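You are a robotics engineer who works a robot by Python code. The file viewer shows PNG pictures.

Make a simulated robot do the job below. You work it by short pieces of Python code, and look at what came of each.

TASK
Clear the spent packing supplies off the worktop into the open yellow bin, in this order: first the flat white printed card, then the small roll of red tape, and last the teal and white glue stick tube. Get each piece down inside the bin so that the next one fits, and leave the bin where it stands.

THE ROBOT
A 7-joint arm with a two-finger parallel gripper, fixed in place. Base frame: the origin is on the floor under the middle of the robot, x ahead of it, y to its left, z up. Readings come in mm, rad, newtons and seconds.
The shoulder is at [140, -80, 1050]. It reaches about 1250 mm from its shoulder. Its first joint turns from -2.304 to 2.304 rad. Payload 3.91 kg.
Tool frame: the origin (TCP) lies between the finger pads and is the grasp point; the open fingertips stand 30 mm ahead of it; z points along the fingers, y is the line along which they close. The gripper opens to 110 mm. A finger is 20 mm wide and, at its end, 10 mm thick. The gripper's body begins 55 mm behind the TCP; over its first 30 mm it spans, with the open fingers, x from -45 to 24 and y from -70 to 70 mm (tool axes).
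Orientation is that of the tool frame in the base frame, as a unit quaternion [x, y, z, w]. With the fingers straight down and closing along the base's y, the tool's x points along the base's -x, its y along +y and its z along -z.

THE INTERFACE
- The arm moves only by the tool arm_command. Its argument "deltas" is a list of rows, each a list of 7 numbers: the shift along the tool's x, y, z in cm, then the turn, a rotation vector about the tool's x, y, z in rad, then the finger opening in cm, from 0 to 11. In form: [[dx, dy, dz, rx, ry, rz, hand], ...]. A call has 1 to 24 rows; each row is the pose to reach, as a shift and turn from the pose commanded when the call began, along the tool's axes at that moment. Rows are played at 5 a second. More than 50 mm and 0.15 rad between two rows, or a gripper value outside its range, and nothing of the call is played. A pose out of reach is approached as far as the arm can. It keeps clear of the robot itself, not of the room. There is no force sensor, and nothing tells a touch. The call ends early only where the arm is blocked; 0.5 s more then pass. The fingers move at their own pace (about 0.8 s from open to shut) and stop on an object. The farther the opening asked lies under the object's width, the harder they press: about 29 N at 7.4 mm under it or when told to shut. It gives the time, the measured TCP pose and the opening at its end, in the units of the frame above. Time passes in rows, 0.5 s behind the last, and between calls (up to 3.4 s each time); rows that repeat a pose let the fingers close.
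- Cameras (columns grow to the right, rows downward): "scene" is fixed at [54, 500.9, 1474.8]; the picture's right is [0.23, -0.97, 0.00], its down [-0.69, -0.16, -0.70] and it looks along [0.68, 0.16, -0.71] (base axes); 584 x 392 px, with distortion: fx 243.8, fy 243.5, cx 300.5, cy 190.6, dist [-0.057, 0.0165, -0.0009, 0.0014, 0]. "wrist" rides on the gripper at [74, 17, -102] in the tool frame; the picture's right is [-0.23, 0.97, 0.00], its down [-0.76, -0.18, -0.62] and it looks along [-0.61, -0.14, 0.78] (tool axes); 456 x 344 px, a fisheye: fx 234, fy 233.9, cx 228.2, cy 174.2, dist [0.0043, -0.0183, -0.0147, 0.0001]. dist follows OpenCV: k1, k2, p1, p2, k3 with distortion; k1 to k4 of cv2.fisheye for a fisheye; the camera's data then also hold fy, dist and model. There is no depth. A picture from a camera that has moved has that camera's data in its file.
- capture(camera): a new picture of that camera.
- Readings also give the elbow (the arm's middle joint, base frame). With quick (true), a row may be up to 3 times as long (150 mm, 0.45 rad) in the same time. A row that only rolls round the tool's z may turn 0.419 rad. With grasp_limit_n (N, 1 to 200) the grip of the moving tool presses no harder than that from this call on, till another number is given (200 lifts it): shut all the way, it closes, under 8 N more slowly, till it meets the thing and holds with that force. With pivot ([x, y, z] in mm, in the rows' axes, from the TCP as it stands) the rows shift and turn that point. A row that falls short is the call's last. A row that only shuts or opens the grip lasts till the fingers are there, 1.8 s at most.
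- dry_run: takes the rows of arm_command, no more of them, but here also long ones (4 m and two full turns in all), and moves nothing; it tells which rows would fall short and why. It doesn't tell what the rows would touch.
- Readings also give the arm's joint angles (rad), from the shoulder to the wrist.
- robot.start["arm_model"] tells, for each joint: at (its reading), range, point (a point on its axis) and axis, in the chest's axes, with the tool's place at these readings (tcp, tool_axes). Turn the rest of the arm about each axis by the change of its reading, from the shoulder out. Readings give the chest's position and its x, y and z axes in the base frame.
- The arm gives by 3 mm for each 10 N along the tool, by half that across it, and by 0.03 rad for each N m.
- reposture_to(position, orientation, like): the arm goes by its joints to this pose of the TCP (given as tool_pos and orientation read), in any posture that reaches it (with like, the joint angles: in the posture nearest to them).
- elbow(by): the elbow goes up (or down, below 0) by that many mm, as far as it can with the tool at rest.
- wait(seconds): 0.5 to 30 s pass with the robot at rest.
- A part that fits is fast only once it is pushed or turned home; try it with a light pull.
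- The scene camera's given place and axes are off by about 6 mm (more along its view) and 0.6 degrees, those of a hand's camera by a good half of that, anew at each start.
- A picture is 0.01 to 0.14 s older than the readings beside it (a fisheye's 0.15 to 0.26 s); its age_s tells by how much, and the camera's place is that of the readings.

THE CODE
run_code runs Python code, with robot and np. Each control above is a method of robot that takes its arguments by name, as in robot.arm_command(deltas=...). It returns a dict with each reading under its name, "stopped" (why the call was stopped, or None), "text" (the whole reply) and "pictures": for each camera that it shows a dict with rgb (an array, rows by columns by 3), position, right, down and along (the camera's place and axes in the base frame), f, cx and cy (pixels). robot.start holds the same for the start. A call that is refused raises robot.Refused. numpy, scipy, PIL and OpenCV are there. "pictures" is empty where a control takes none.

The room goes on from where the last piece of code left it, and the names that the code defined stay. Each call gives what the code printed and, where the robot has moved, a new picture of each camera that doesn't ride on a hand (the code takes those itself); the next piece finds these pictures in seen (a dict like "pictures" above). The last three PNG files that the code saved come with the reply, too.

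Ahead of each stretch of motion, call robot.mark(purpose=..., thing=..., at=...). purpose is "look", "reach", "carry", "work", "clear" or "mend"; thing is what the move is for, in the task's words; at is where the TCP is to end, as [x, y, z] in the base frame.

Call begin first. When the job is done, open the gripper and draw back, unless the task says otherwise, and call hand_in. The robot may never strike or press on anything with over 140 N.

Request:
begin()

```text
The code runs in /workdir/runs/start0.
t: 0.0
tool_pos: [450.2, 328.0, 1267.2]
orientation: [0.0, 1.0, -0.001, 0.0]
opening: 110.0
joint angles: [-0.908, -0.037, 0.012, 1.936, 0.0, 1.241, 0.92]
elbow: [152.8, -59.5, 1592.7]
chest position: [139.8, 0.2, 1049.9]
chest axes: [[1.0, 0.0, 0.0], [0.0, 1.0, 0.0], [0.0, 0.0, 1.0]]
at 0 s; pictures: scene
```

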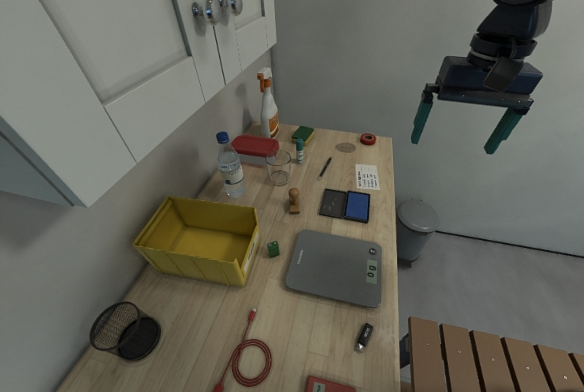

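```python
from PIL import Image
import cv2
s=robot.start
for k,v in s.items():
    if k not in('pictures',): print(k,v)
for c,p in s['pictures'].items():
    print(c,{k:v for k,v in p.items() if k!='rgb'})
r=robot.capture(camera='wrist')
W0=r['pictures']['wrist']
print({k:v for k,v in W0.items() if k!='rgb'})
S0=s['pictures']['scene']
def save(img,name,k=3,box=None):
    if box is not None: img=img[box[1]:box[3],box[0]:box[2]]
    Image.fromarray(cv2.resize(np.ascontiguousarray(img),None,fx=k,fy=k,interpolation=cv2.INTER_CUBIC)).save(name)
save(S0['rgb'],'s0.png',3)
save(S0['rgb'],'s0z.png',7,(200,100,420,250))
save(W0['rgb'],'w0.png',3)
```

```text
stopped None
text t: 0.0
tool_pos: [450.2, 328.0, 1267.2]
orientation: [0.0, 1.0, -0.001, 0.0]
opening: 110.0
joint angles: [-0.908, -0.037, 0.012, 1.936, 0.0, 1.241, 0.92]
elbow: [152.8, -59.5, 1592.7]
chest position: [139.8, 0.2, 1049.9]
chest axes: [[1.0, 0.0, 0.0], [0.0, 1.0, 0.0], [0.0, 0.0, 1.0]]
t 0.0
tool_pos [450.2, 328.0, 1267.2]
orientation [0.0, 1.0, -0.001, 0.0]
opening 110.0
joint angles [-0.908, -0.037, 0.012, 1.936, 0.0, 1.241, 0.92]
elbow [152.8, -59.5, 1592.7]
chest position [139.8, 0.2, 1049.9]
chest axes [[1.0, 0.0, 0.0], [0.0, 1.0, 0.0], [0.0, 0.0, 1.0]]
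arm_model {'at': [-0.90809, -0.03613, 0.01152, 1.93592, 0.00035, 1.2418, 0.91961], 'range': [[-2.25147, 2.25147], [-1.46608, 2.05949], [-2.56563, 2.56563], [0.03491, 2.56563], [-2.86234, 2.86234], [-2.00713, 2.00713], [-3.00197, 3.00197]], 'point': [[0.0, -80.0, -169.8], [0.0, -80.0, 0.2], [-3.6, -84.6, 162.3], [14.9, -60.0, 542.2], [115.3, 71.7, 532.8], [310.0, 327.2, 423.1], [310.0, 327.2, 353.1]], 'axis': [[0.0, 0.0, -1.0], [-0.7883, 0.6153, 0.0], [-0.0223, -0.0285, 0.9993], [-0.7954, 0.6061, -0.0005], [0.5737, 0.7526, -0.3231], [-0.7953, 0.6062, -0.0001], [0.0001, -0.0001, -1.0]], 'slides': [False, False, False, False, False, False, False], 'tcp': [310.0, 327.2, 218.1], 'tool_axes': [[-1.0, 0.0001, -0.0001], [0.0001, 1.0, -0.0001], [0.0001, -0.0001, -1.0]]}
scene {'position': array([  54. ,  500.9, 1474.8]), 'right': array([ 0.2262, -0.9741,  0.    ]), 'down': array([-0.6933, -0.161 , -0.7024]), 'along': array([ 0.6842,  0.1589, -0.7118]), 'f': 243.8, 'cx': 300.5, 'cy': 190.6, 'fy': 243.5, 'dist': array([-0.057 ,  0.0165, -0.0009,  0.0014,  0.    ]), 'model': 'radial', 'age_s': 0.092}
wrist {'position': array([ 377. ,  344.8, 1369.3]), 'right': array([ 2.285e-01,  9.735e-01, -5.000e-04]), 'down': array([ 0.7619, -0.1785,  0.6226]), 'along': array([ 0.6061, -0.1426, -0.7826]), 'f': 234.0, 'cx': 228.2, 'cy': 174.2, 'fy': 233.9, 'dist': array([ 0.0043, -0.0183, -0.0147,  0.0001]), 'model': 'fisheye', 'age_s': 0.184}
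{'position': array([ 377. ,  344.8, 1369.3]), 'right': array([ 2.285e-01,  9.735e-01, -5.000e-04]), 'down': array([ 0.7619, -0.1785,  0.6226]), 'along': array([ 0.6061, -0.1426, -0.7826]), 'f': 234.0, 'cx': 228.2, 'cy': 174.2, 'fy': 233.9, 'dist': array([ 0.0043, -0.0183, -0.0147,  0.0001]), 'model': 'fisheye', 'age_s': 0.184}
at 0 s; pictures: s0.png, s0z.png, w0.png
```

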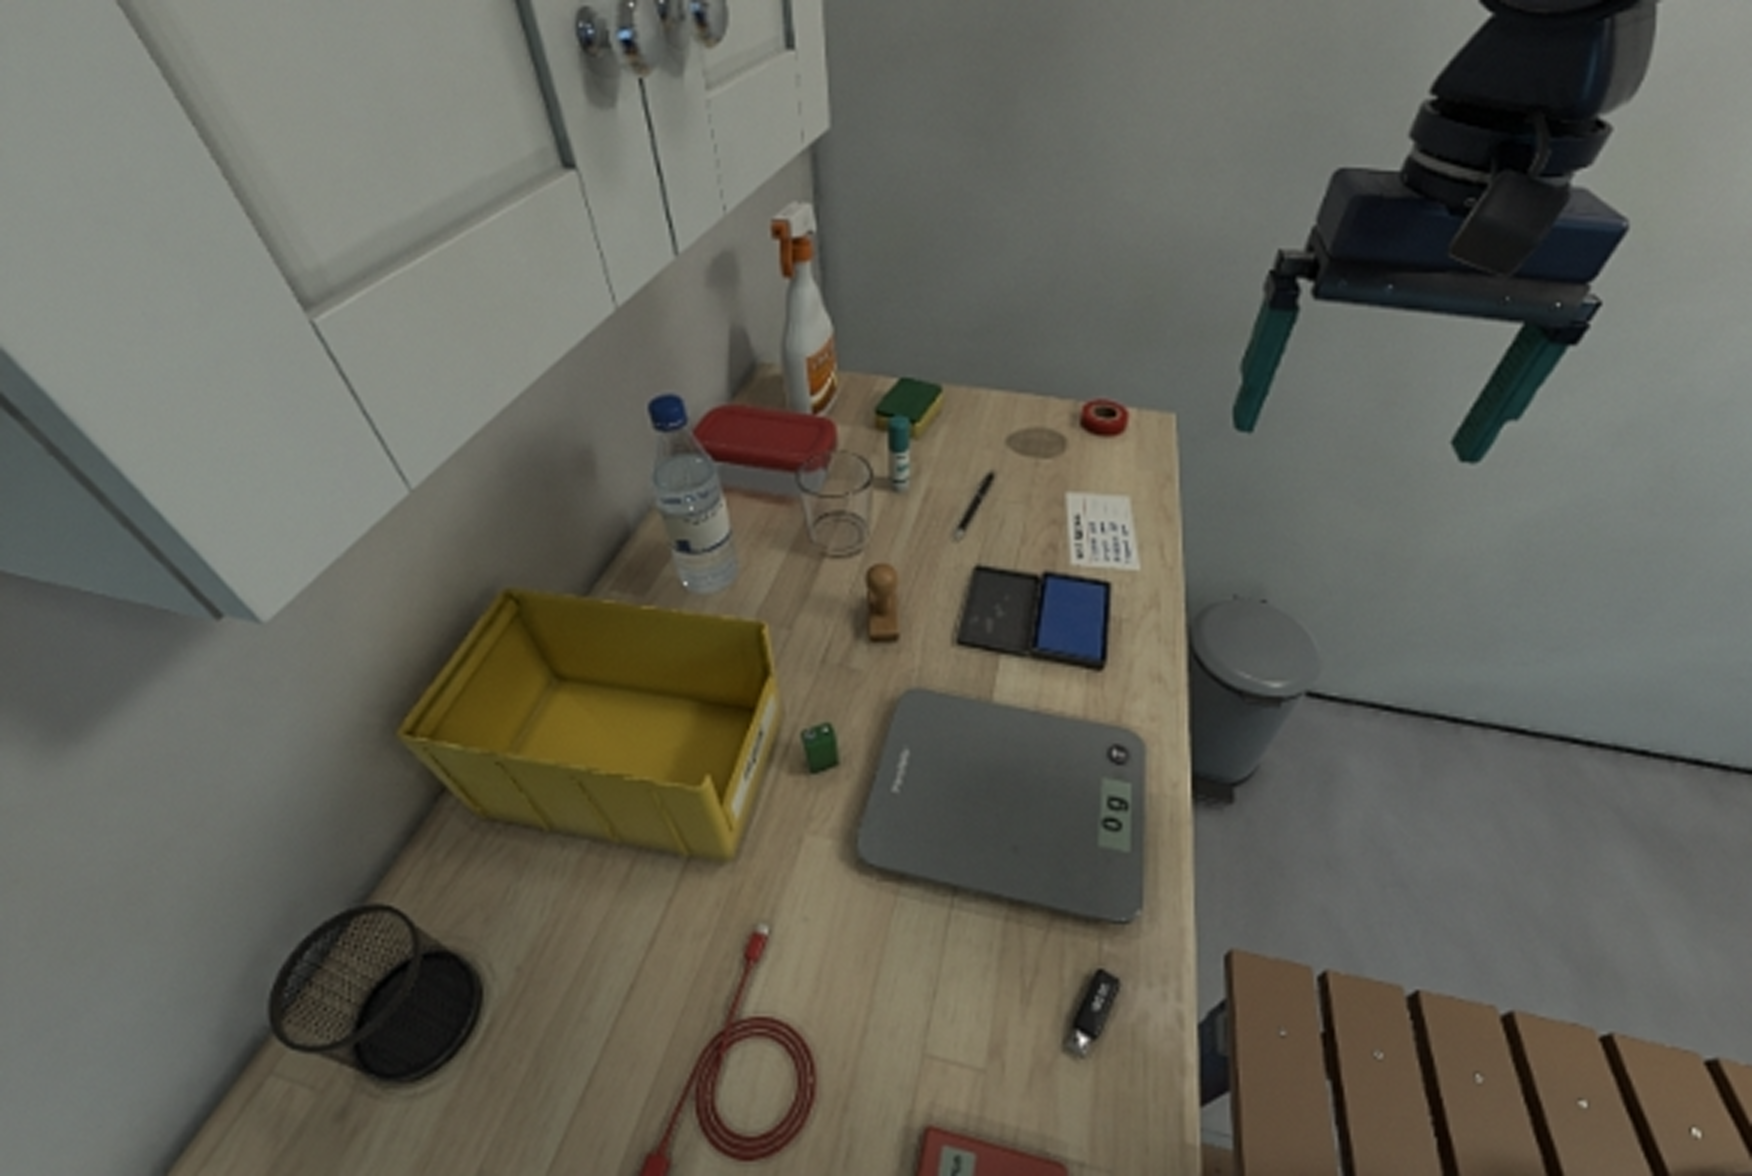

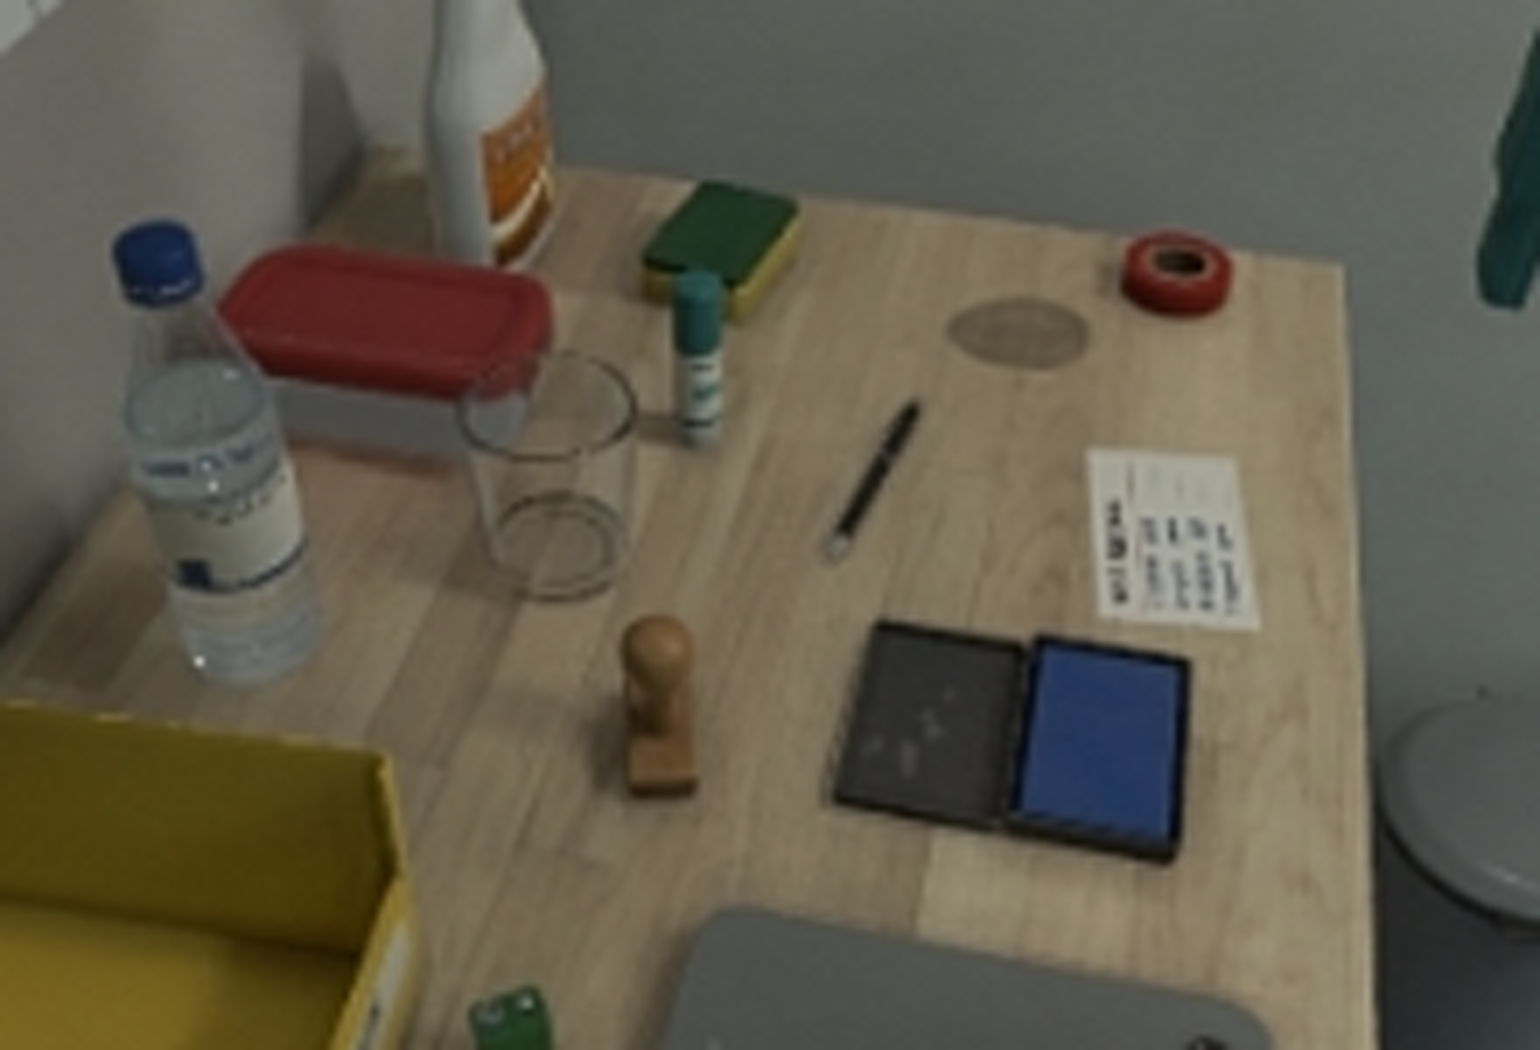

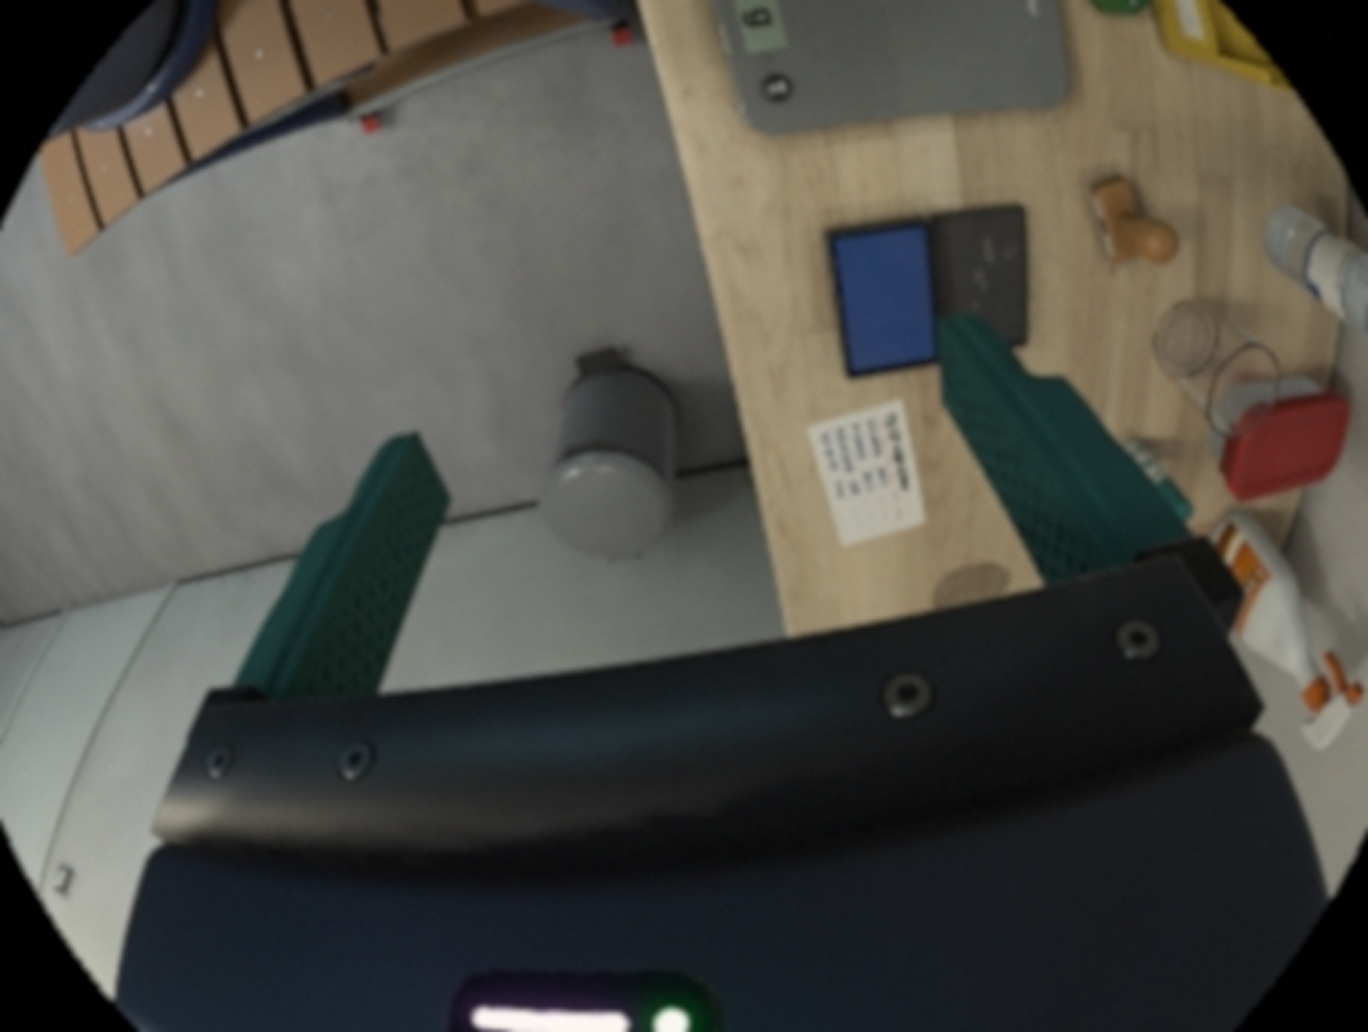

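```python
from scipy.spatial.transform import Rotation as Rot
def KD(P):
    return np.array([[P['f'],0,P['cx']],[0,P.get('fy',P['f']),P['cy']],[0,0,1.]]),np.array(P['dist'],float)
def Rc(P):
    M=np.array([P['right'],P['down'],P['along']],float).T
    u,_,vt=np.linalg.svd(M); return u@vt
def ray(P,uv):
    K,D=KD(P); p=np.array(uv,float).reshape(1,1,2)
    n=cv2.fisheye.undistortPoints(p,K,D) if P['model']=='fisheye' else cv2.undistortPoints(p,K,D)
    d=Rc(P)@np.array([*n.ravel(),1]); return np.array(P['position'],float),d/np.linalg.norm(d)
def proj(P,X):
    K,D=KD(P); X=np.atleast_2d(np.array(X,float)); c=(X-P['position'])@Rc(P)
    if P['model']=='fisheye':
        r=np.hypot(c[:,0],c[:,1]); th=np.arctan2(r,c[:,2]); td=th*(1+D[0]*th**2+D[1]*th**4+D[2]*th**6+D[3]*th**8)
        return np.c_[K[0,0]*td*c[:,0]/r+K[0,2],K[1,1]*td*c[:,1]/r+K[1,2]]
    return cv2.projectPoints(c,np.zeros(3),np.zeros(3),K,D)[0].reshape(-1,2)
def onz(P,uv,z):
    o,d=ray(P,uv); return o+d*(z-o[2])/d[2]
def tri(*obs):
    A=np.zeros((3,3));b=np.zeros(3);rs=[ray(P,uv) for P,uv in obs]
    for o,d in rs:
        M=np.eye(3)-np.outer(d,d);A+=M;b+=M@o
    X=np.linalg.solve(A,b)
    return X,[round(float(np.linalg.norm(np.cross(X-o,d))),1) for o,d in rs]
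np.set_printoptions(precision=1,suppress=True)
def z7(x,y): return (200+(x+.5)/7-.5,100+(y+.5)/7-.5)
def k3(x,y): return ((x+.5)/3-.5,(y+.5)/3-.5)
pairs={'card nearL':(z7(1099,619),k3(903,400)),'card nearR':(z7(1260,630),k3(808,425)),'card farL':(z7(1088,448),k3(926,522)),'card farR':(z7(1234,456),k3(843,546)),
'ink nearR':(z7(1175,862),k3(826,229)),'ink farR':(z7(1192,660),k3(848,378)),'ink nearL':(z7(834,800),k3(1025,205)),'stain':(z7(1018,332),k3(972,584)),'scale btn':(k3(1118,753),k3(777,88)),'stampknob':(z7(657,650),k3(1156,241)),'gluetop':(z7(699,280),k3(1183,508))}
for k,(a,b) in pairs.items(): print(k,tri((S0,a),(W0,b)))
save(W0['rgb'],'w0z.png',8,(240,60,400,220))
save(S0['rgb'],'s0b.png',8,(120,180,290,300))
```

```text
card nearL (array([654.7, 449.9, 906.7]), [0.8, 0.8])
card nearR (array([661.8, 374.5, 908.2]), [0.4, 0.4])
card farL (array([777.7, 464.3, 910.5]), [0.4, 0.4])
card farR (array([787.5, 389.1, 911. ]), [0.0, 0.0])
ink nearR (array([510.3, 409. , 913.2]), [0.7, 0.7])
ink farR (array([619.8, 407.7, 922.6]), [0.4, 0.4])
ink nearL (array([509.9, 551.8, 915.6]), [0.2, 0.2])
stain (array([860.4, 509.3, 917.9]), [1.3, 1.3])
scale btn (array([410.2, 394.3, 927.7]), [1.8, 1.8])
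stampknob (array([525.2, 630.5, 970.8]), [1.4, 1.4])
gluetop (array([ 729. ,  660.6, 1012.5]), [2.4, 2.4])
at 0 s; pictures: w0z.png, s0b.png
```

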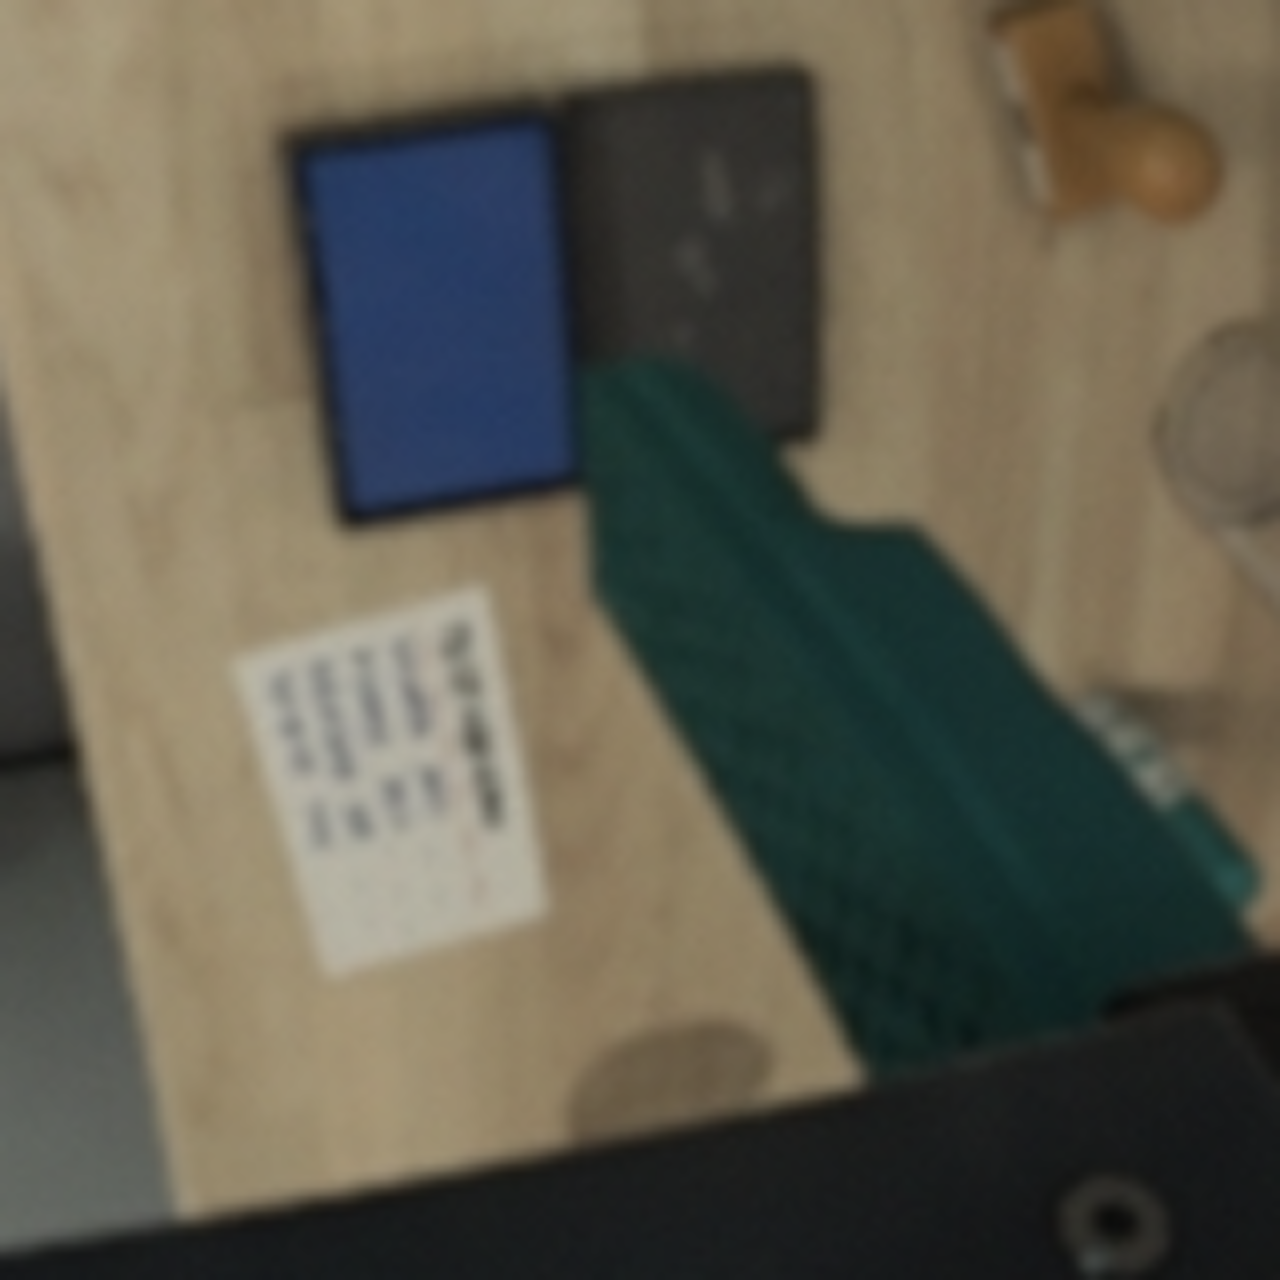

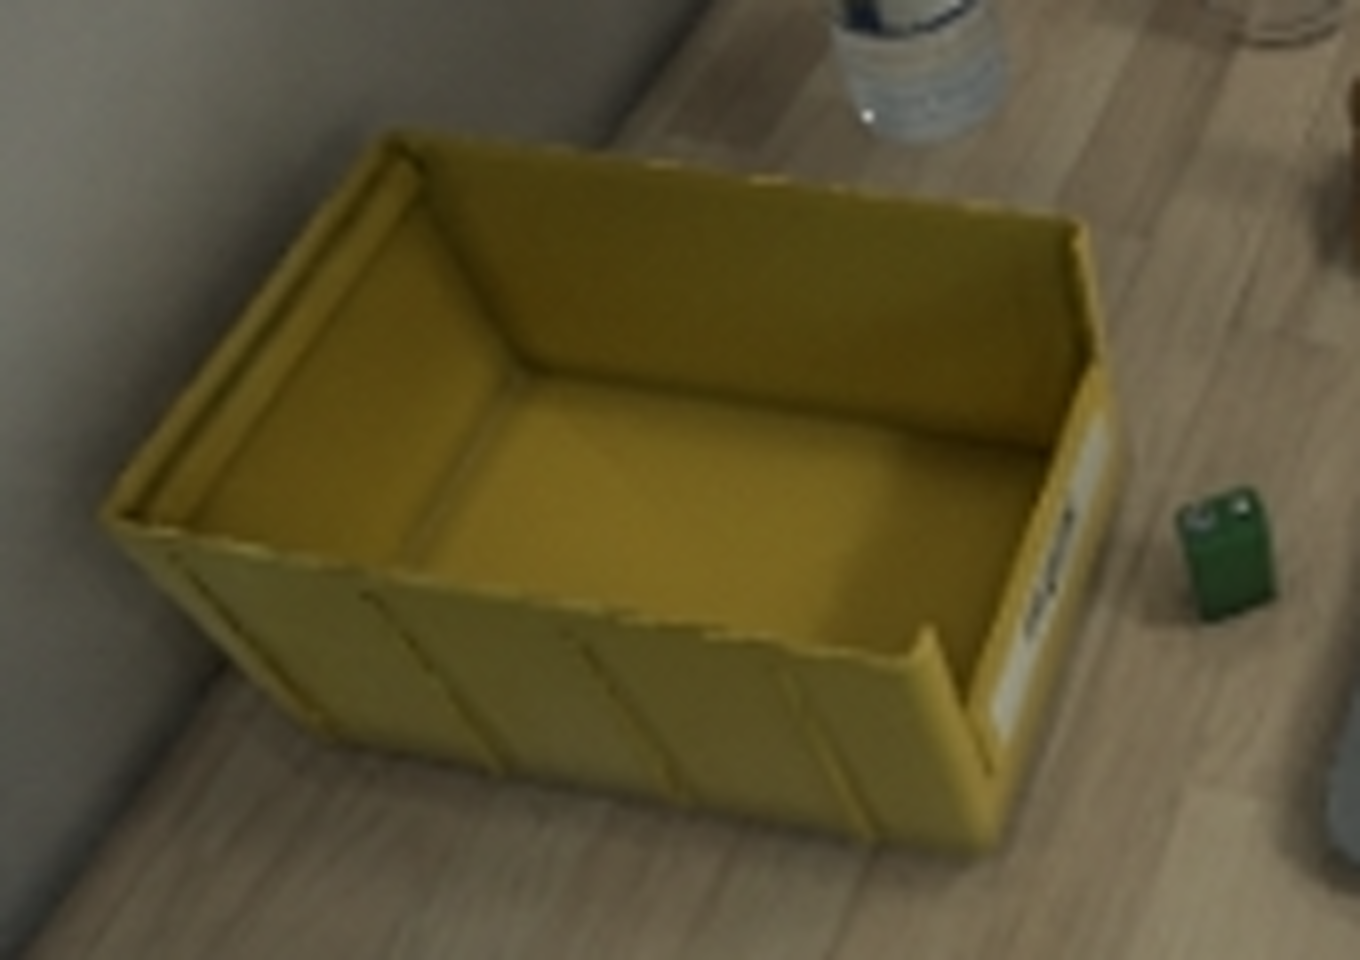

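```python
ZT=907
def z8(x,y): return (120+(x+.5)/8-.5,180+(y+.5)/8-.5)
print('edge scene',[onz(S0,k3(*p),ZT) for p in[(1176,413),(1185,560),(1191,760),(1197,960),(1200,1160)]])
print('edge wrist',[onz(W0,k3(*p),ZT) for p in[(638,5),(688,190),(728,360),(786,630)]])
print('wall',[onz(S0,k3(*p),ZT) for p in[(757,367),(600,580),(400,860),(180,1165)]])
for n,p in {'bin nearfront bot':(995,852),'bin nearback bot':(325,738),'bin inner farback':(522,368),'bin farfront':(1125,480)}.items(): print(n,onz(S0,z8(*p),ZT))
for h in (100,110,120,130):
    print(h,[onz(S0,z8(*p),ZT+h) for p in[(103,515),(388,132),(1082,218),(915,665)]])
for h in (50,60,70):
    print('lip',h,[onz(S0,z8(*p),ZT+h) for p in[(968,708),(1095,365)]])
for n,p in {'tape':(1177,292),'glue':(701,436),'glass':(555,548),'bottle':(250,640),'stamp':(660,770),'pen1':(832,552),'pen2':(916,403),'sponge':(735,318),'box':(510,480)}.items(): print(n,onz(S0,z7(*p),ZT))
print('battery',onz(S0,k3(823,765),ZT))
for z in (1250,1300,1350,1400):
    print('cab',z,[onz(S0,k3(*p),z) for p in[(262,620),(410,490),(677,255),(830,127),(0,572)]])
# top-down ortho
def ortho(P,z,x0,x1,y0,y1,res=1.):
    xs=np.arange(x1,x0,-res); ys=np.arange(y1,y0,-res)
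    X,Y=np.meshgrid(xs,ys,indexing='ij')
    uv=proj(P,np.c_[X.ravel(),Y.ravel(),np.full(X.size,z)]).astype(np.float32).reshape(*X.shape,2)
    im=cv2.remap(P['rgb'],uv[...,0],uv[...,1],cv2.INTER_CUBIC)
    st=100 if res>=.9 else 20
    for x in range(int(np.ceil(x0/st)*st),int(x1),st):
        r=int(round((x1-x)/res)); cv2.line(im,(0,r),(12,r),(255,0,0),1); cv2.putText(im,str(x),(14,r+4),0,.4,(255,0,0),1)
        for y in range(int(np.ceil(y0/st)*st),int(y1),st):
            cv2.circle(im,(int(round((y1-y)/res)),r),1,(0,0,255),-1)
    for y in range(int(np.ceil(y0/st)*st),int(y1),st):
        c=int(round((y1-y)/res)); cv2.line(im,(c,0),(c,12),(255,0,0),1); cv2.putText(im,str(y),(c-12,24),0,.4,(255,0,0),1)
    return im
Image.fromarray(np.hstack([ortho(S0,ZT,50,1150,200,1050),ortho(W0,ZT,50,1150,200,1050)])).save('o.png')
```

```text
edge scene [array([994.5, 324.7, 907. ]), array([690.6, 324.7, 907. ]), array([431.6, 328.6, 907. ]), array([262.3, 329.9, 907. ]), array([141.4, 332.1, 907. ])]
edge wrist [array([337.7, 324.2, 907. ]), array([466.9, 325.1, 907. ]), array([595.1, 324.8, 907. ]), array([886.1, 325.4, 907. ])]
wall [array([979.3, 943.7, 907. ]), array([514.1, 946.9, 907. ]), array([190.9, 948.5, 907. ]), array([ -9.7, 950.1, 907. ])]
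bin nearfront bot [257.7 686.6 907. ]
bin nearback bot [240.6 906.  907. ]
bin inner farback [384.4 922.7 907. ]
bin farfront [390.9 692.6 907. ]
100 [array([ 251. ,  938.7, 1007. ]), array([ 402.9,  947. , 1007. ]), array([ 421.1,  705.1, 1007. ]), array([ 264.2,  693.5, 1007. ])]
110 [array([ 246.8,  929.4, 1017. ]), array([ 395.5,  937.4, 1017. ]), array([ 413.2,  700.8, 1017. ]), array([ 259.7,  689.4, 1017. ])]
120 [array([ 242.6,  920. , 1027. ]), array([ 388. ,  927.9, 1027. ]), array([ 405.4,  696.4, 1027. ]), array([ 255.2,  685.3, 1027. ])]
130 [array([ 238.4,  910.6, 1037. ]), array([ 380.5,  918.4, 1037. ]), array([ 397.5,  692. , 1037. ]), array([ 250.7,  681.2, 1037. ])]
lip 50 [array([277.7, 693.8, 957. ]), array([401.1, 700.3, 957. ])]
lip 60 [array([273.3, 690.1, 967. ]), array([394.4, 696.5, 967. ])]
lip 70 [array([269. , 686.3, 977. ]), array([387.7, 692.6, 977. ])]
tape [940.3 422.9 907. ]
glue [745.1 664.4 907. ]
glass [643.2 714.5 907. ]
bottle [549.5 835.8 907. ]
stamp [516.2 629.  907. ]
pen1 [671.2 580.9 907. ]
pen2 [799.2 557.5 907. ]
sponge [854.7 670.1 907. ]
box [687.8 752.  907. ]
battery [355.1 641.9 907. ]
cab 1250 [array([ 181.5,  807.7, 1250. ]), array([ 270.8,  804.6, 1250. ]), array([ 568.6,  800.6, 1250. ]), array([ 947. ,  793.6, 1250. ]), array([ 176.7,  952.4, 1250. ])]
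cab 1300 [array([ 153.1,  739.5, 1300. ]), array([ 222.6,  737. , 1300. ]), array([ 454.2,  733.9, 1300. ]), array([ 748.4,  728.5, 1300. ]), array([ 149.4,  852. , 1300. ])]
cab 1350 [array([ 124.8,  671.2, 1350. ]), array([ 174.4,  669.5, 1350. ]), array([ 339.7,  667.3, 1350. ]), array([ 549.8,  663.4, 1350. ]), array([ 122.1,  751.6, 1350. ])]
cab 1400 [array([  96.4,  603. , 1400. ]), array([ 126.2,  601.9, 1400. ]), array([ 225.2,  600.6, 1400. ]), array([ 351.1,  598.3, 1400. ]), array([  94.8,  651.1, 1400. ])]
at 0 s; pictures: o.png
```

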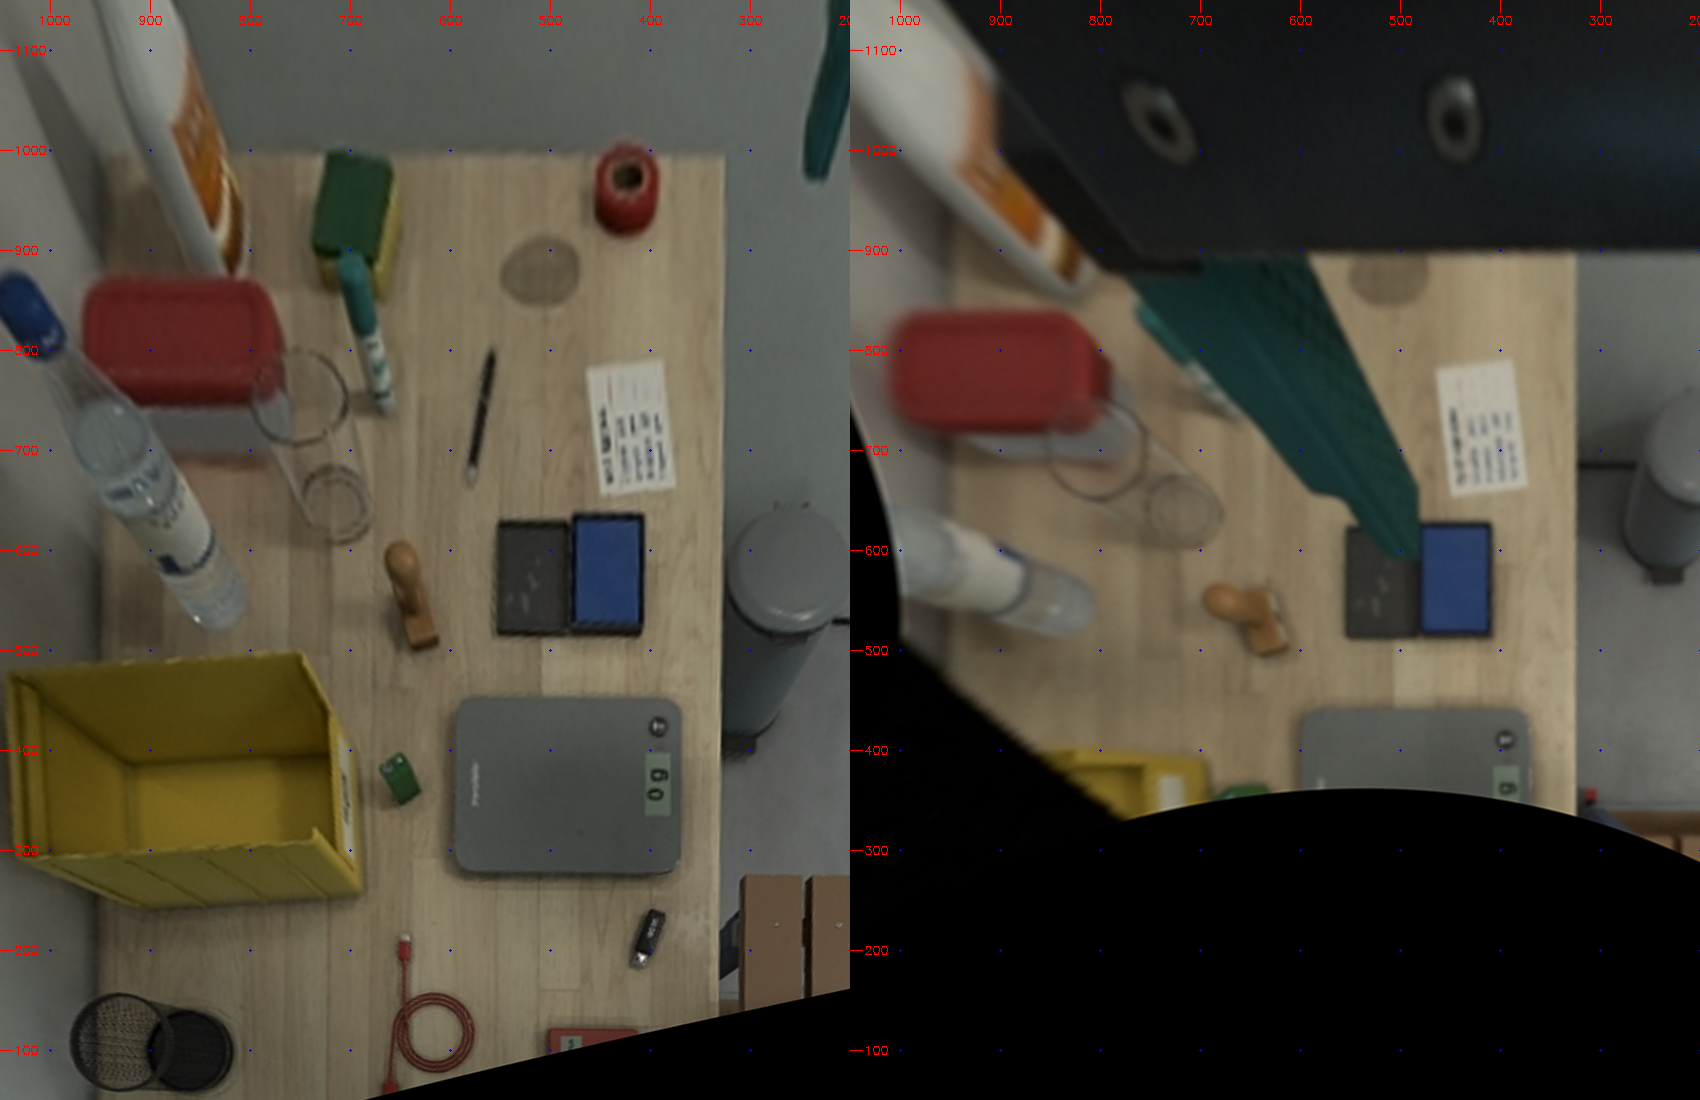

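```python
from scipy.spatial.transform import Slerp, RotationSpline
from scipy.interpolate import CubicSpline, PchipInterpolator
RD=Rot.from_matrix(np.diag([-1.,1,-1]))
st={'p':np.array([449.9,327.6,1267.7]),'R':RD,'g':110.,'last':robot.start}
def rows_of(poses,p0=None,R0=None):
    p0=st['p'] if p0 is None else p0; R0=st['R'] if R0 is None else R0
    return [[*(R0.inv().apply(np.array(p)-p0)/10).tolist(),*(R0.inv()*R).as_rotvec().tolist(),float(np.clip(g,0,110)/10)] for p,R,g in poses]
def path(wps,v=42.,w=0.125,nmin=3,start=None,ramp=.3):
    """smooth path through waypoints (p,R,g), eased at both ends"""
    s0=start or (st['p'],st['R'],st['g'])
    W=[s0]+[(np.array(p,float),R,g) for p,R,g in wps]
    c=[0]
    for a,b in zip(W,W[1:]): c.append(c[-1]+max(np.linalg.norm(b[0]-a[0])/v,(a[1].inv()*b[1]).magnitude()/w,.3))
    c=np.array(c); P=PchipInterpolator(c,np.array([x[0] for x in W])); G=PchipInterpolator(c,[x[2] for x in W])
    q=np.array([x[1].as_quat() for x in W])
    for i in range(1,len(q)):
        if q[i]@q[i-1]<0: q[i]*=-1
    Q=PchipInterpolator(c,q)
    u=np.linspace(0,c[-1],600); pp=P(u); rr=Rot.from_quat(Q(u))
    ds=np.maximum(np.maximum(np.linalg.norm(np.diff(pp,axis=0),axis=1)/v,(rr[:-1].inv()*rr[1:]).magnitude()/w),1e-6)
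    L=np.r_[0,np.cumsum(ds)]
    n=max(nmin,int(np.ceil(L[-1]+2)))
    vel=np.minimum(1,np.minimum(np.arange(1,n+1),np.arange(n,0,-1))/2.6); f=np.cumsum(vel)/vel.sum()
    uu=np.interp(f*L[-1],L,u)
    return [(P(x),Rot.from_quat(Q(x)),float(G(x))) for x in uu]
def show(r):
    p=np.array(r['tool_pos']); e=(Rot.from_quat(r['orientation'])*st['R'].inv()).as_rotvec()
    print('t',r['t'],'pos',p,'err',p-st['p'],'rot err mrad',e*1000,'open',r['opening'],'stopped',r['stopped'],'q',r['joint angles'],'elbow',r['elbow'])
def go(poses,**kw):
    for i in range(0,len(poses),24):
        ch=poses[i:i+24]
        r=robot.arm_command(deltas=rows_of(ch),**kw)
        st['p'],st['R'],st['g']=np.array(ch[-1][0],float),ch[-1][1],ch[-1][2]; st['last']=r
        show(r)
        if r['stopped']: print(r['text']); break
    return r
def cap(c='wrist'): return robot.capture(camera=c)['pictures'][c]
ps=path([((700,430,1050),RD,0),((718,435,985),RD,0)])
print(len(ps)); print(robot.dry_run(deltas=rows_of(ps))['text'])
robot.mark(purpose='reach',thing='flat white printed card',at=[718,435,937])
r=go(ps)
W1=cap(); save(W1['rgb'],'w1.png',3)
print(r['pictures'].keys())
```

```text
13
every row is in reach
t 3.2 pos [716.8 434.1 984.1] err [-1.2 -0.9 -0.9] rot err mrad [0. 2. 0.] open 0.3 stopped None q [-0.761, 0.625, -0.047, 1.611, 0.037, 0.906, 0.698] elbow [398.1, 161.3, 1463.1]
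dict_keys([])
at 3 s; pictures: scene, w1.png
```

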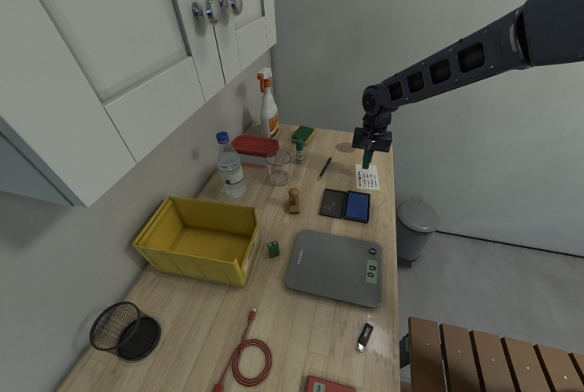

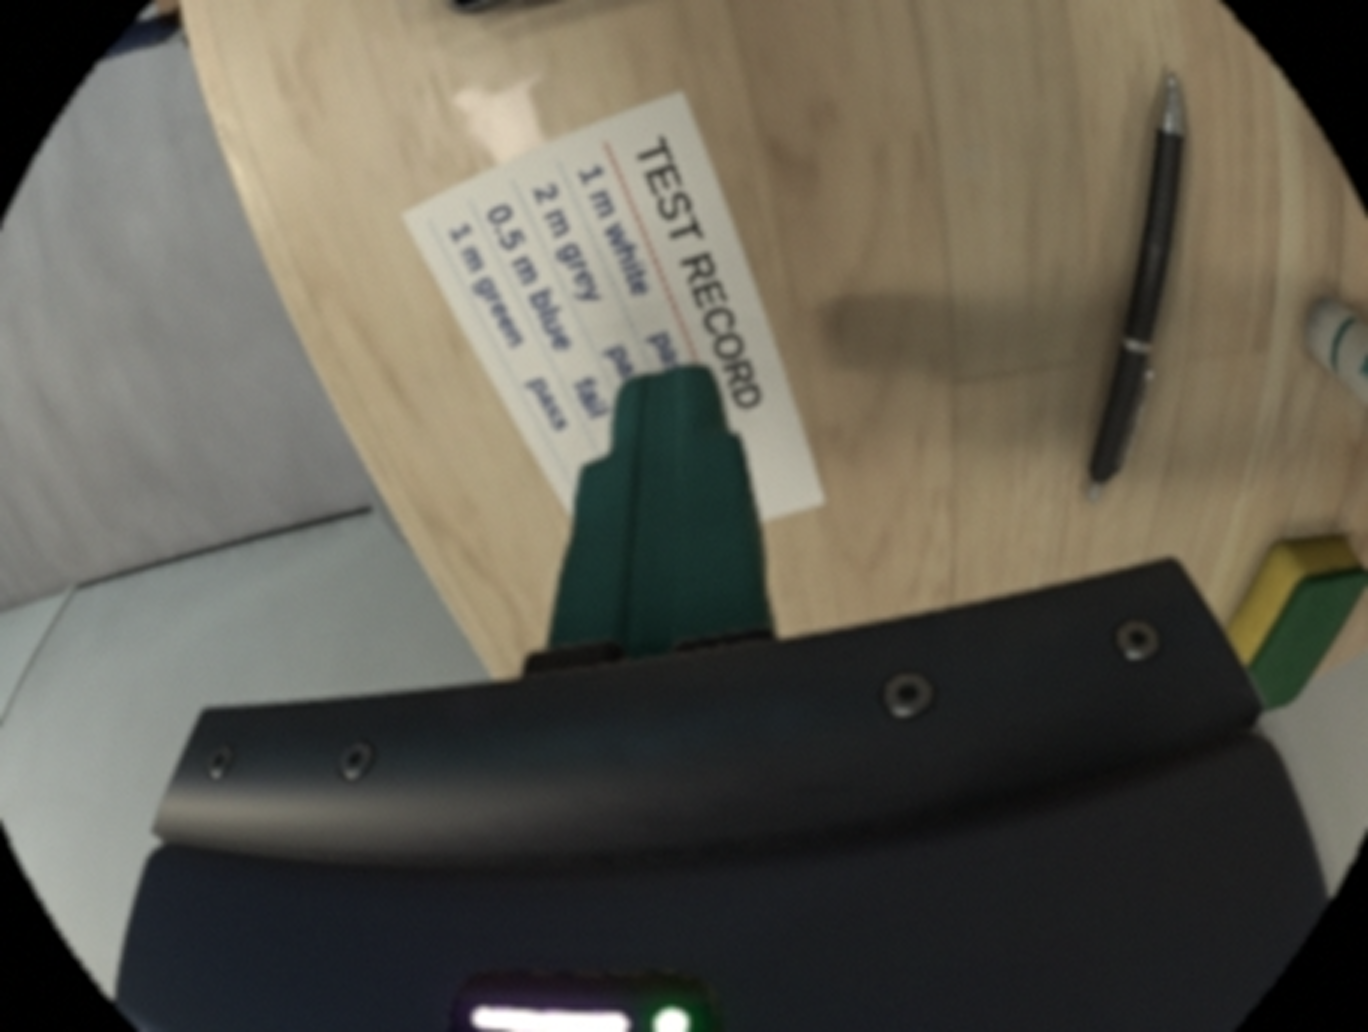

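```python
W1=cap(); print(W1['position'],W1['age_s'])
def w8(x,y): return (240+(x+.5)/8-.5,60+(y+.5)/8-.5)
c1={'nL':k3(681,91),'nR':k3(402,212),'fL':k3(825,501)}
c0={'nL':w8(485,582),'nR':w8(230,659),'fL':w8(550,913),'fR':w8(327,980)}
cs={'nL':z7(1099,619),'nR':z7(1260,630),'fL':z7(1088,448),'fR':z7(1234,456)}
for k in c1: print(k,tri((W0,c0[k]),(W1,c1[k])),tri((S0,cs[k]),(W1,c1[k])))
for z in (900,904,908,912):
    a,b,c=[onz(W1,c1[k],z) for k in('nL','nR','fL')]
    print(z,a,b,c,np.linalg.norm(a-b).round(1),np.linalg.norm(a-c).round(1),[onz(W1,k3(*p),z)[:2] for p in[(183,30),(240,215),(330,425),(490,675)]])
print('pen',tri((S0,z7(830,556)),(W1,k3(1171,72))))
# fingertip check
def tool2base(r,X): return np.array(r['tool_pos'])+Rot.from_quat(r['orientation']).apply(X)
def overlay(P,pts,name,k=6,box=None,col=(255,0,0)):
    box=box or (0,0,P['rgb'].shape[1],P['rgb'].shape[0])
    im=cv2.resize(np.ascontiguousarray(P['rgb'][box[1]:box[3],box[0]:box[2]]),None,fx=k,fy=k,interpolation=cv2.INTER_CUBIC)
    for u,v in proj(P,pts): cv2.circle(im,(int(round((u-box[0]+.5)*k-.5)),int(round((v-box[1]+.5)*k-.5))),2,col,-1)
    Image.fromarray(im).save(name)
overlay(W1,tool2base(st['last'],[[10,y,30] for y in(-10,0,10)]+[[10,0,z] for z in range(-40,30,10)]),'a.png',8,(160,100,290,230))
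overlay(W0,tool2base(robot.start,[[x,y,30] for y in(-65,-55,55,65) for x in(-10,10)]),'b.png',5,(100,80,380,200))
```

```text
[ 642.6  451.2 1085.8] 0.187
nL (array([651.4, 448.5, 910.1]), [0.3, 0.3]) (array([651.6, 448.9, 908.8]), [0.7, 0.7])
nR (array([660.6, 372.2, 911.6]), [0.0, 0.0]) (array([660.3, 373.7, 911. ]), [1.7, 1.7])
fL (array([780.5, 465. , 908.4]), [0.3, 0.3]) (array([781.1, 464.4, 907.7]), [0.6, 0.6])
900 [652.  448.1 900. ] [661.8 366.9 900. ] [787.4 465.5 900. ] 81.8 136.5 [array([571.8, 316.1]), array([641.6, 315.4]), array([718.6, 312.6]), array([847.8, 317.6])]
904 [651.8 448.2 904. ] [661.4 368.7 904. ] [784.3 465.2 904. ] 80.0 133.6 [array([573.4, 319. ]), array([641.6, 318.3]), array([717. , 315.6]), array([843.4, 320.5])]
908 [651.6 448.2 908. ] [661.  370.5 908. ] [781.2 464.9 908. ] 78.3 130.7 [array([574.9, 321.9]), array([641.6, 321.2]), array([715.4, 318.6]), array([839. , 323.3])]
912 [651.4 448.3 912. ] [660.6 372.3 912. ] [778.1 464.6 912. ] 76.5 127.7 [array([576.4, 324.8]), array([641.7, 324.1]), array([713.7, 321.6]), array([834.6, 326.2])]
pen (array([653.7, 579.1, 919.8]), [0.5, 0.5])
at 3 s; pictures: a.png, b.png
```

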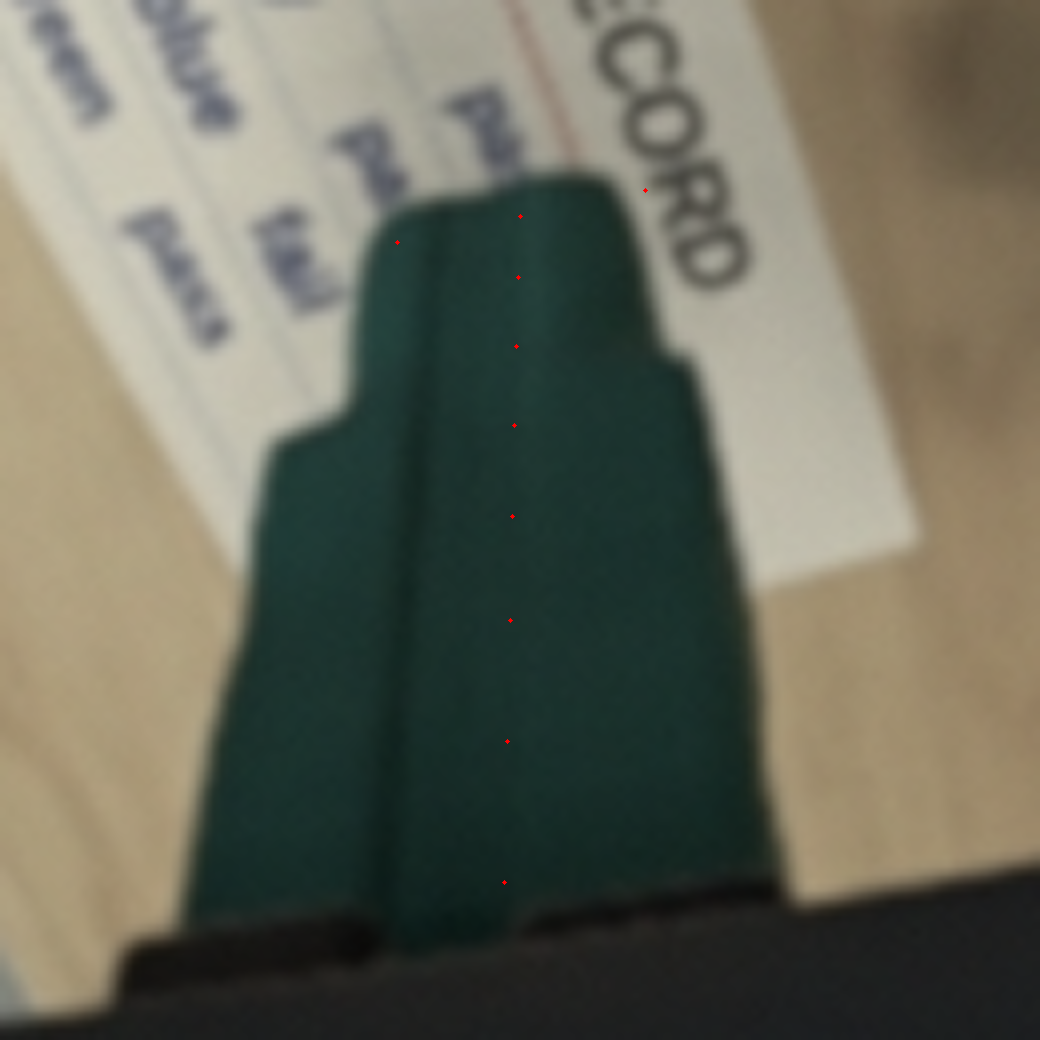

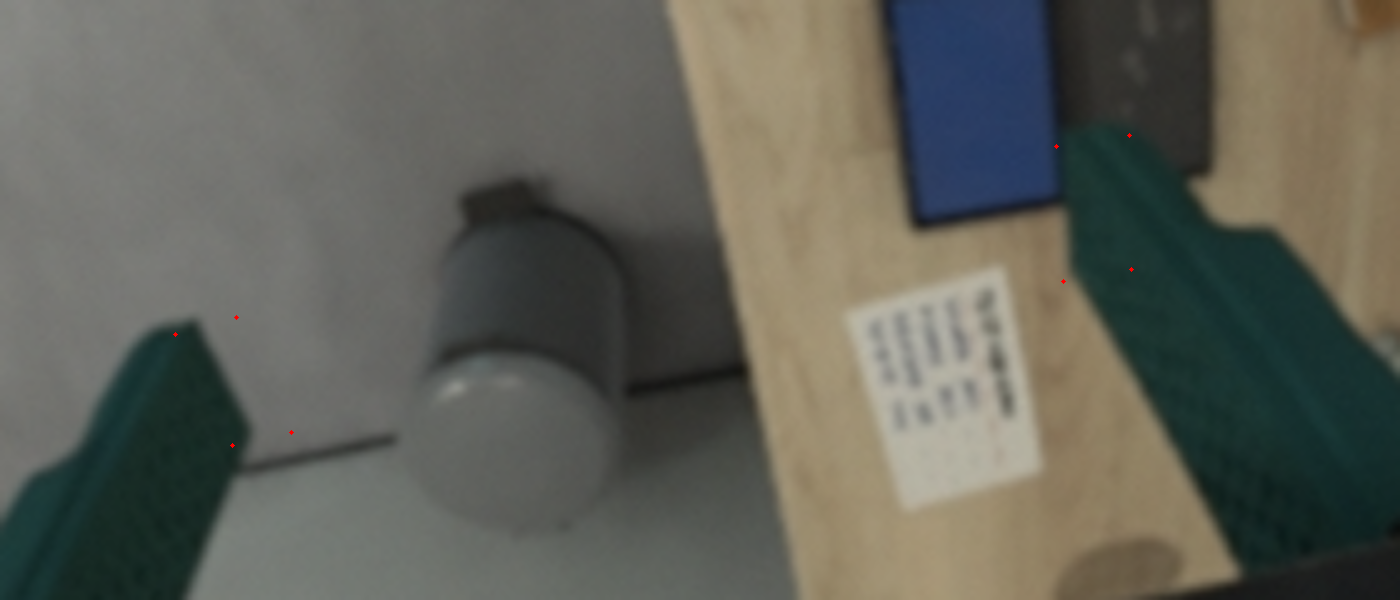

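```python
from scipy.optimize import least_squares
def corr(P,x,Rt=None):
    """x: pos offset(3) in camera axes, rotvec(3) in camera axes"""
    Q=dict(P); R=Rc(P); Q['position']=np.array(P['position'])+R@x[:3]; R2=R@Rot.from_rotvec(x[3:6]).as_matrix()
    Q['right'],Q['down'],Q['along']=R2.T; return Q
def b5(x,y): return (100+(x+.5)/5-.5,80+(y+.5)/5-.5)
def a8(x,y): return (160+(x+.5)/8-.5,100+(y+.5)/8-.5)
R1=st['last']
fing=[([10,-55,30],b5(195,319)),([-10,-55,30],b5(252,428)),([10,55,30],b5(1064,132)),([-10,55,30],b5(1072,270))]
def res(x,pr=False):
    w0,w1,s0=corr(W0,x[:6]),corr(W1,x[:6]),corr(S0,x[6:12]); z,cx,cy,th,L,Wd,ey,dg=x[12:20]
    u=np.array([np.cos(th),np.sin(th),0]);v=np.array([-np.sin(th),np.cos(th),0]);c=np.array([cx,cy,z])
    C={'nL':c-u*L/2+v*Wd/2,'nR':c-u*L/2-v*Wd/2,'fL':c+u*L/2+v*Wd/2,'fR':c+u*L/2-v*Wd/2}
    o=[]
    for P,cc in((w0,c0),(w1,c1),(s0,cs)):
        for k in cc: o+=list((proj(P,C[k])[0]-cc[k])/.5)
    for X,uv in fing: o+=list((proj(w0,tool2base(robot.start,np.array(X)+[0,np.sign(X[1])*dg,0]))[0]-uv)/1.)
    o+=list((proj(w1,tool2base(R1,[10,0,30]))[0]-a8(478,190))/1.5)
    for P,pts in((s0,[(1176,413),(1185,560),(1191,760),(1197,960),(1200,1160)]),(w0,[(638,5),(688,190),(728,360),(786,630)]),(w1,[(183,30),(240,215),(490,675)])):
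        for p in pts: o.append((onz(P,k3(*p),z)[1]-ey)/1.5)
    o+=list(x[:3]/3.5)+list(x[3:6]/.006)+list(x[6:9]/6)+list(x[9:12]/.01)+[dg/1.5,(L-127)/3,(Wd-76.2)/2]
    return np.array(o)
x0=np.r_[np.zeros(12),908,720,419,.11,127,76,325,0]
f=least_squares(res,x0,x_scale=np.r_[1,1,1,.003,.003,.003,1,1,1,.003,.003,.003,1,1,1,.01,1,1,1,1])
sd=np.sqrt(np.diag(np.linalg.inv(f.jac.T@f.jac)))
with np.printoptions(precision=3): print(f.x,sd,f.fun.round(1),sep='\n')
XW,XS=f.x[:6],f.x[6:12]
```

```text
[  2.383   0.252   3.946  -0.001   0.001   0.002   2.567  -1.645  -1.607
  -0.002  -0.004  -0.008 909.266 722.757 420.391   0.125 127.993  76.472
 327.337   2.122]
[0.499 0.587 2.286 0.002 0.002 0.003 4.219 4.765 5.183 0.005 0.005 0.006
 2.509 1.3   0.633 0.004 0.984 0.705 1.129 0.914]
[-0.1  0.3  0.1 -0.2  0.   0.2  0.1 -0.5  0.  -0.6  0.2  0.5 -0.3  0.2
 -0.1 -0.5  0.5  0.1 -0.4 -0.2 -0.2  0.6 -0.  -0.6  0.2  0.8 -0.2 -0.5
 -0.4 -0.2  0.6  0.9  0.6 -1.1  0.1 -0.1  0.7 -0.3  0.2 -0.1  0.1 -0.1
 -0.6  0.5  0.7  0.1  1.1 -0.1  0.1  0.3  0.4 -0.3 -0.3 -0.2 -0.4 -0.8
  1.4  0.3  0.1]
at 3 s; pictures: none, as the robot has not moved
```

```python
robot.mark(purpose='reach',thing='flat white printed card',at=[721,435,938])
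ps=[(np.array(p),RD,0) for p in[(719,435.3,974),(720.5,435.7,958),(721.5,436,947),(721.5,436,941),(721.5,436,938),(721.5,436,936.5)]]
r=go(ps)
W2=corr(cap(),XW); save(W2['rgb'],'w2.png',3)
```

```text
t 4.6 pos [720.8 435.7 940.5] err [-0.7 -0.3  4. ] rot err mrad [2. 0. 2.] open 0.3 stopped None q [-0.756, 0.677, -0.044, 1.618, 0.04, 0.845, 0.695] elbow [413.6, 170.5, 1440.8]
at 5 s; pictures: scene, w2.png
```

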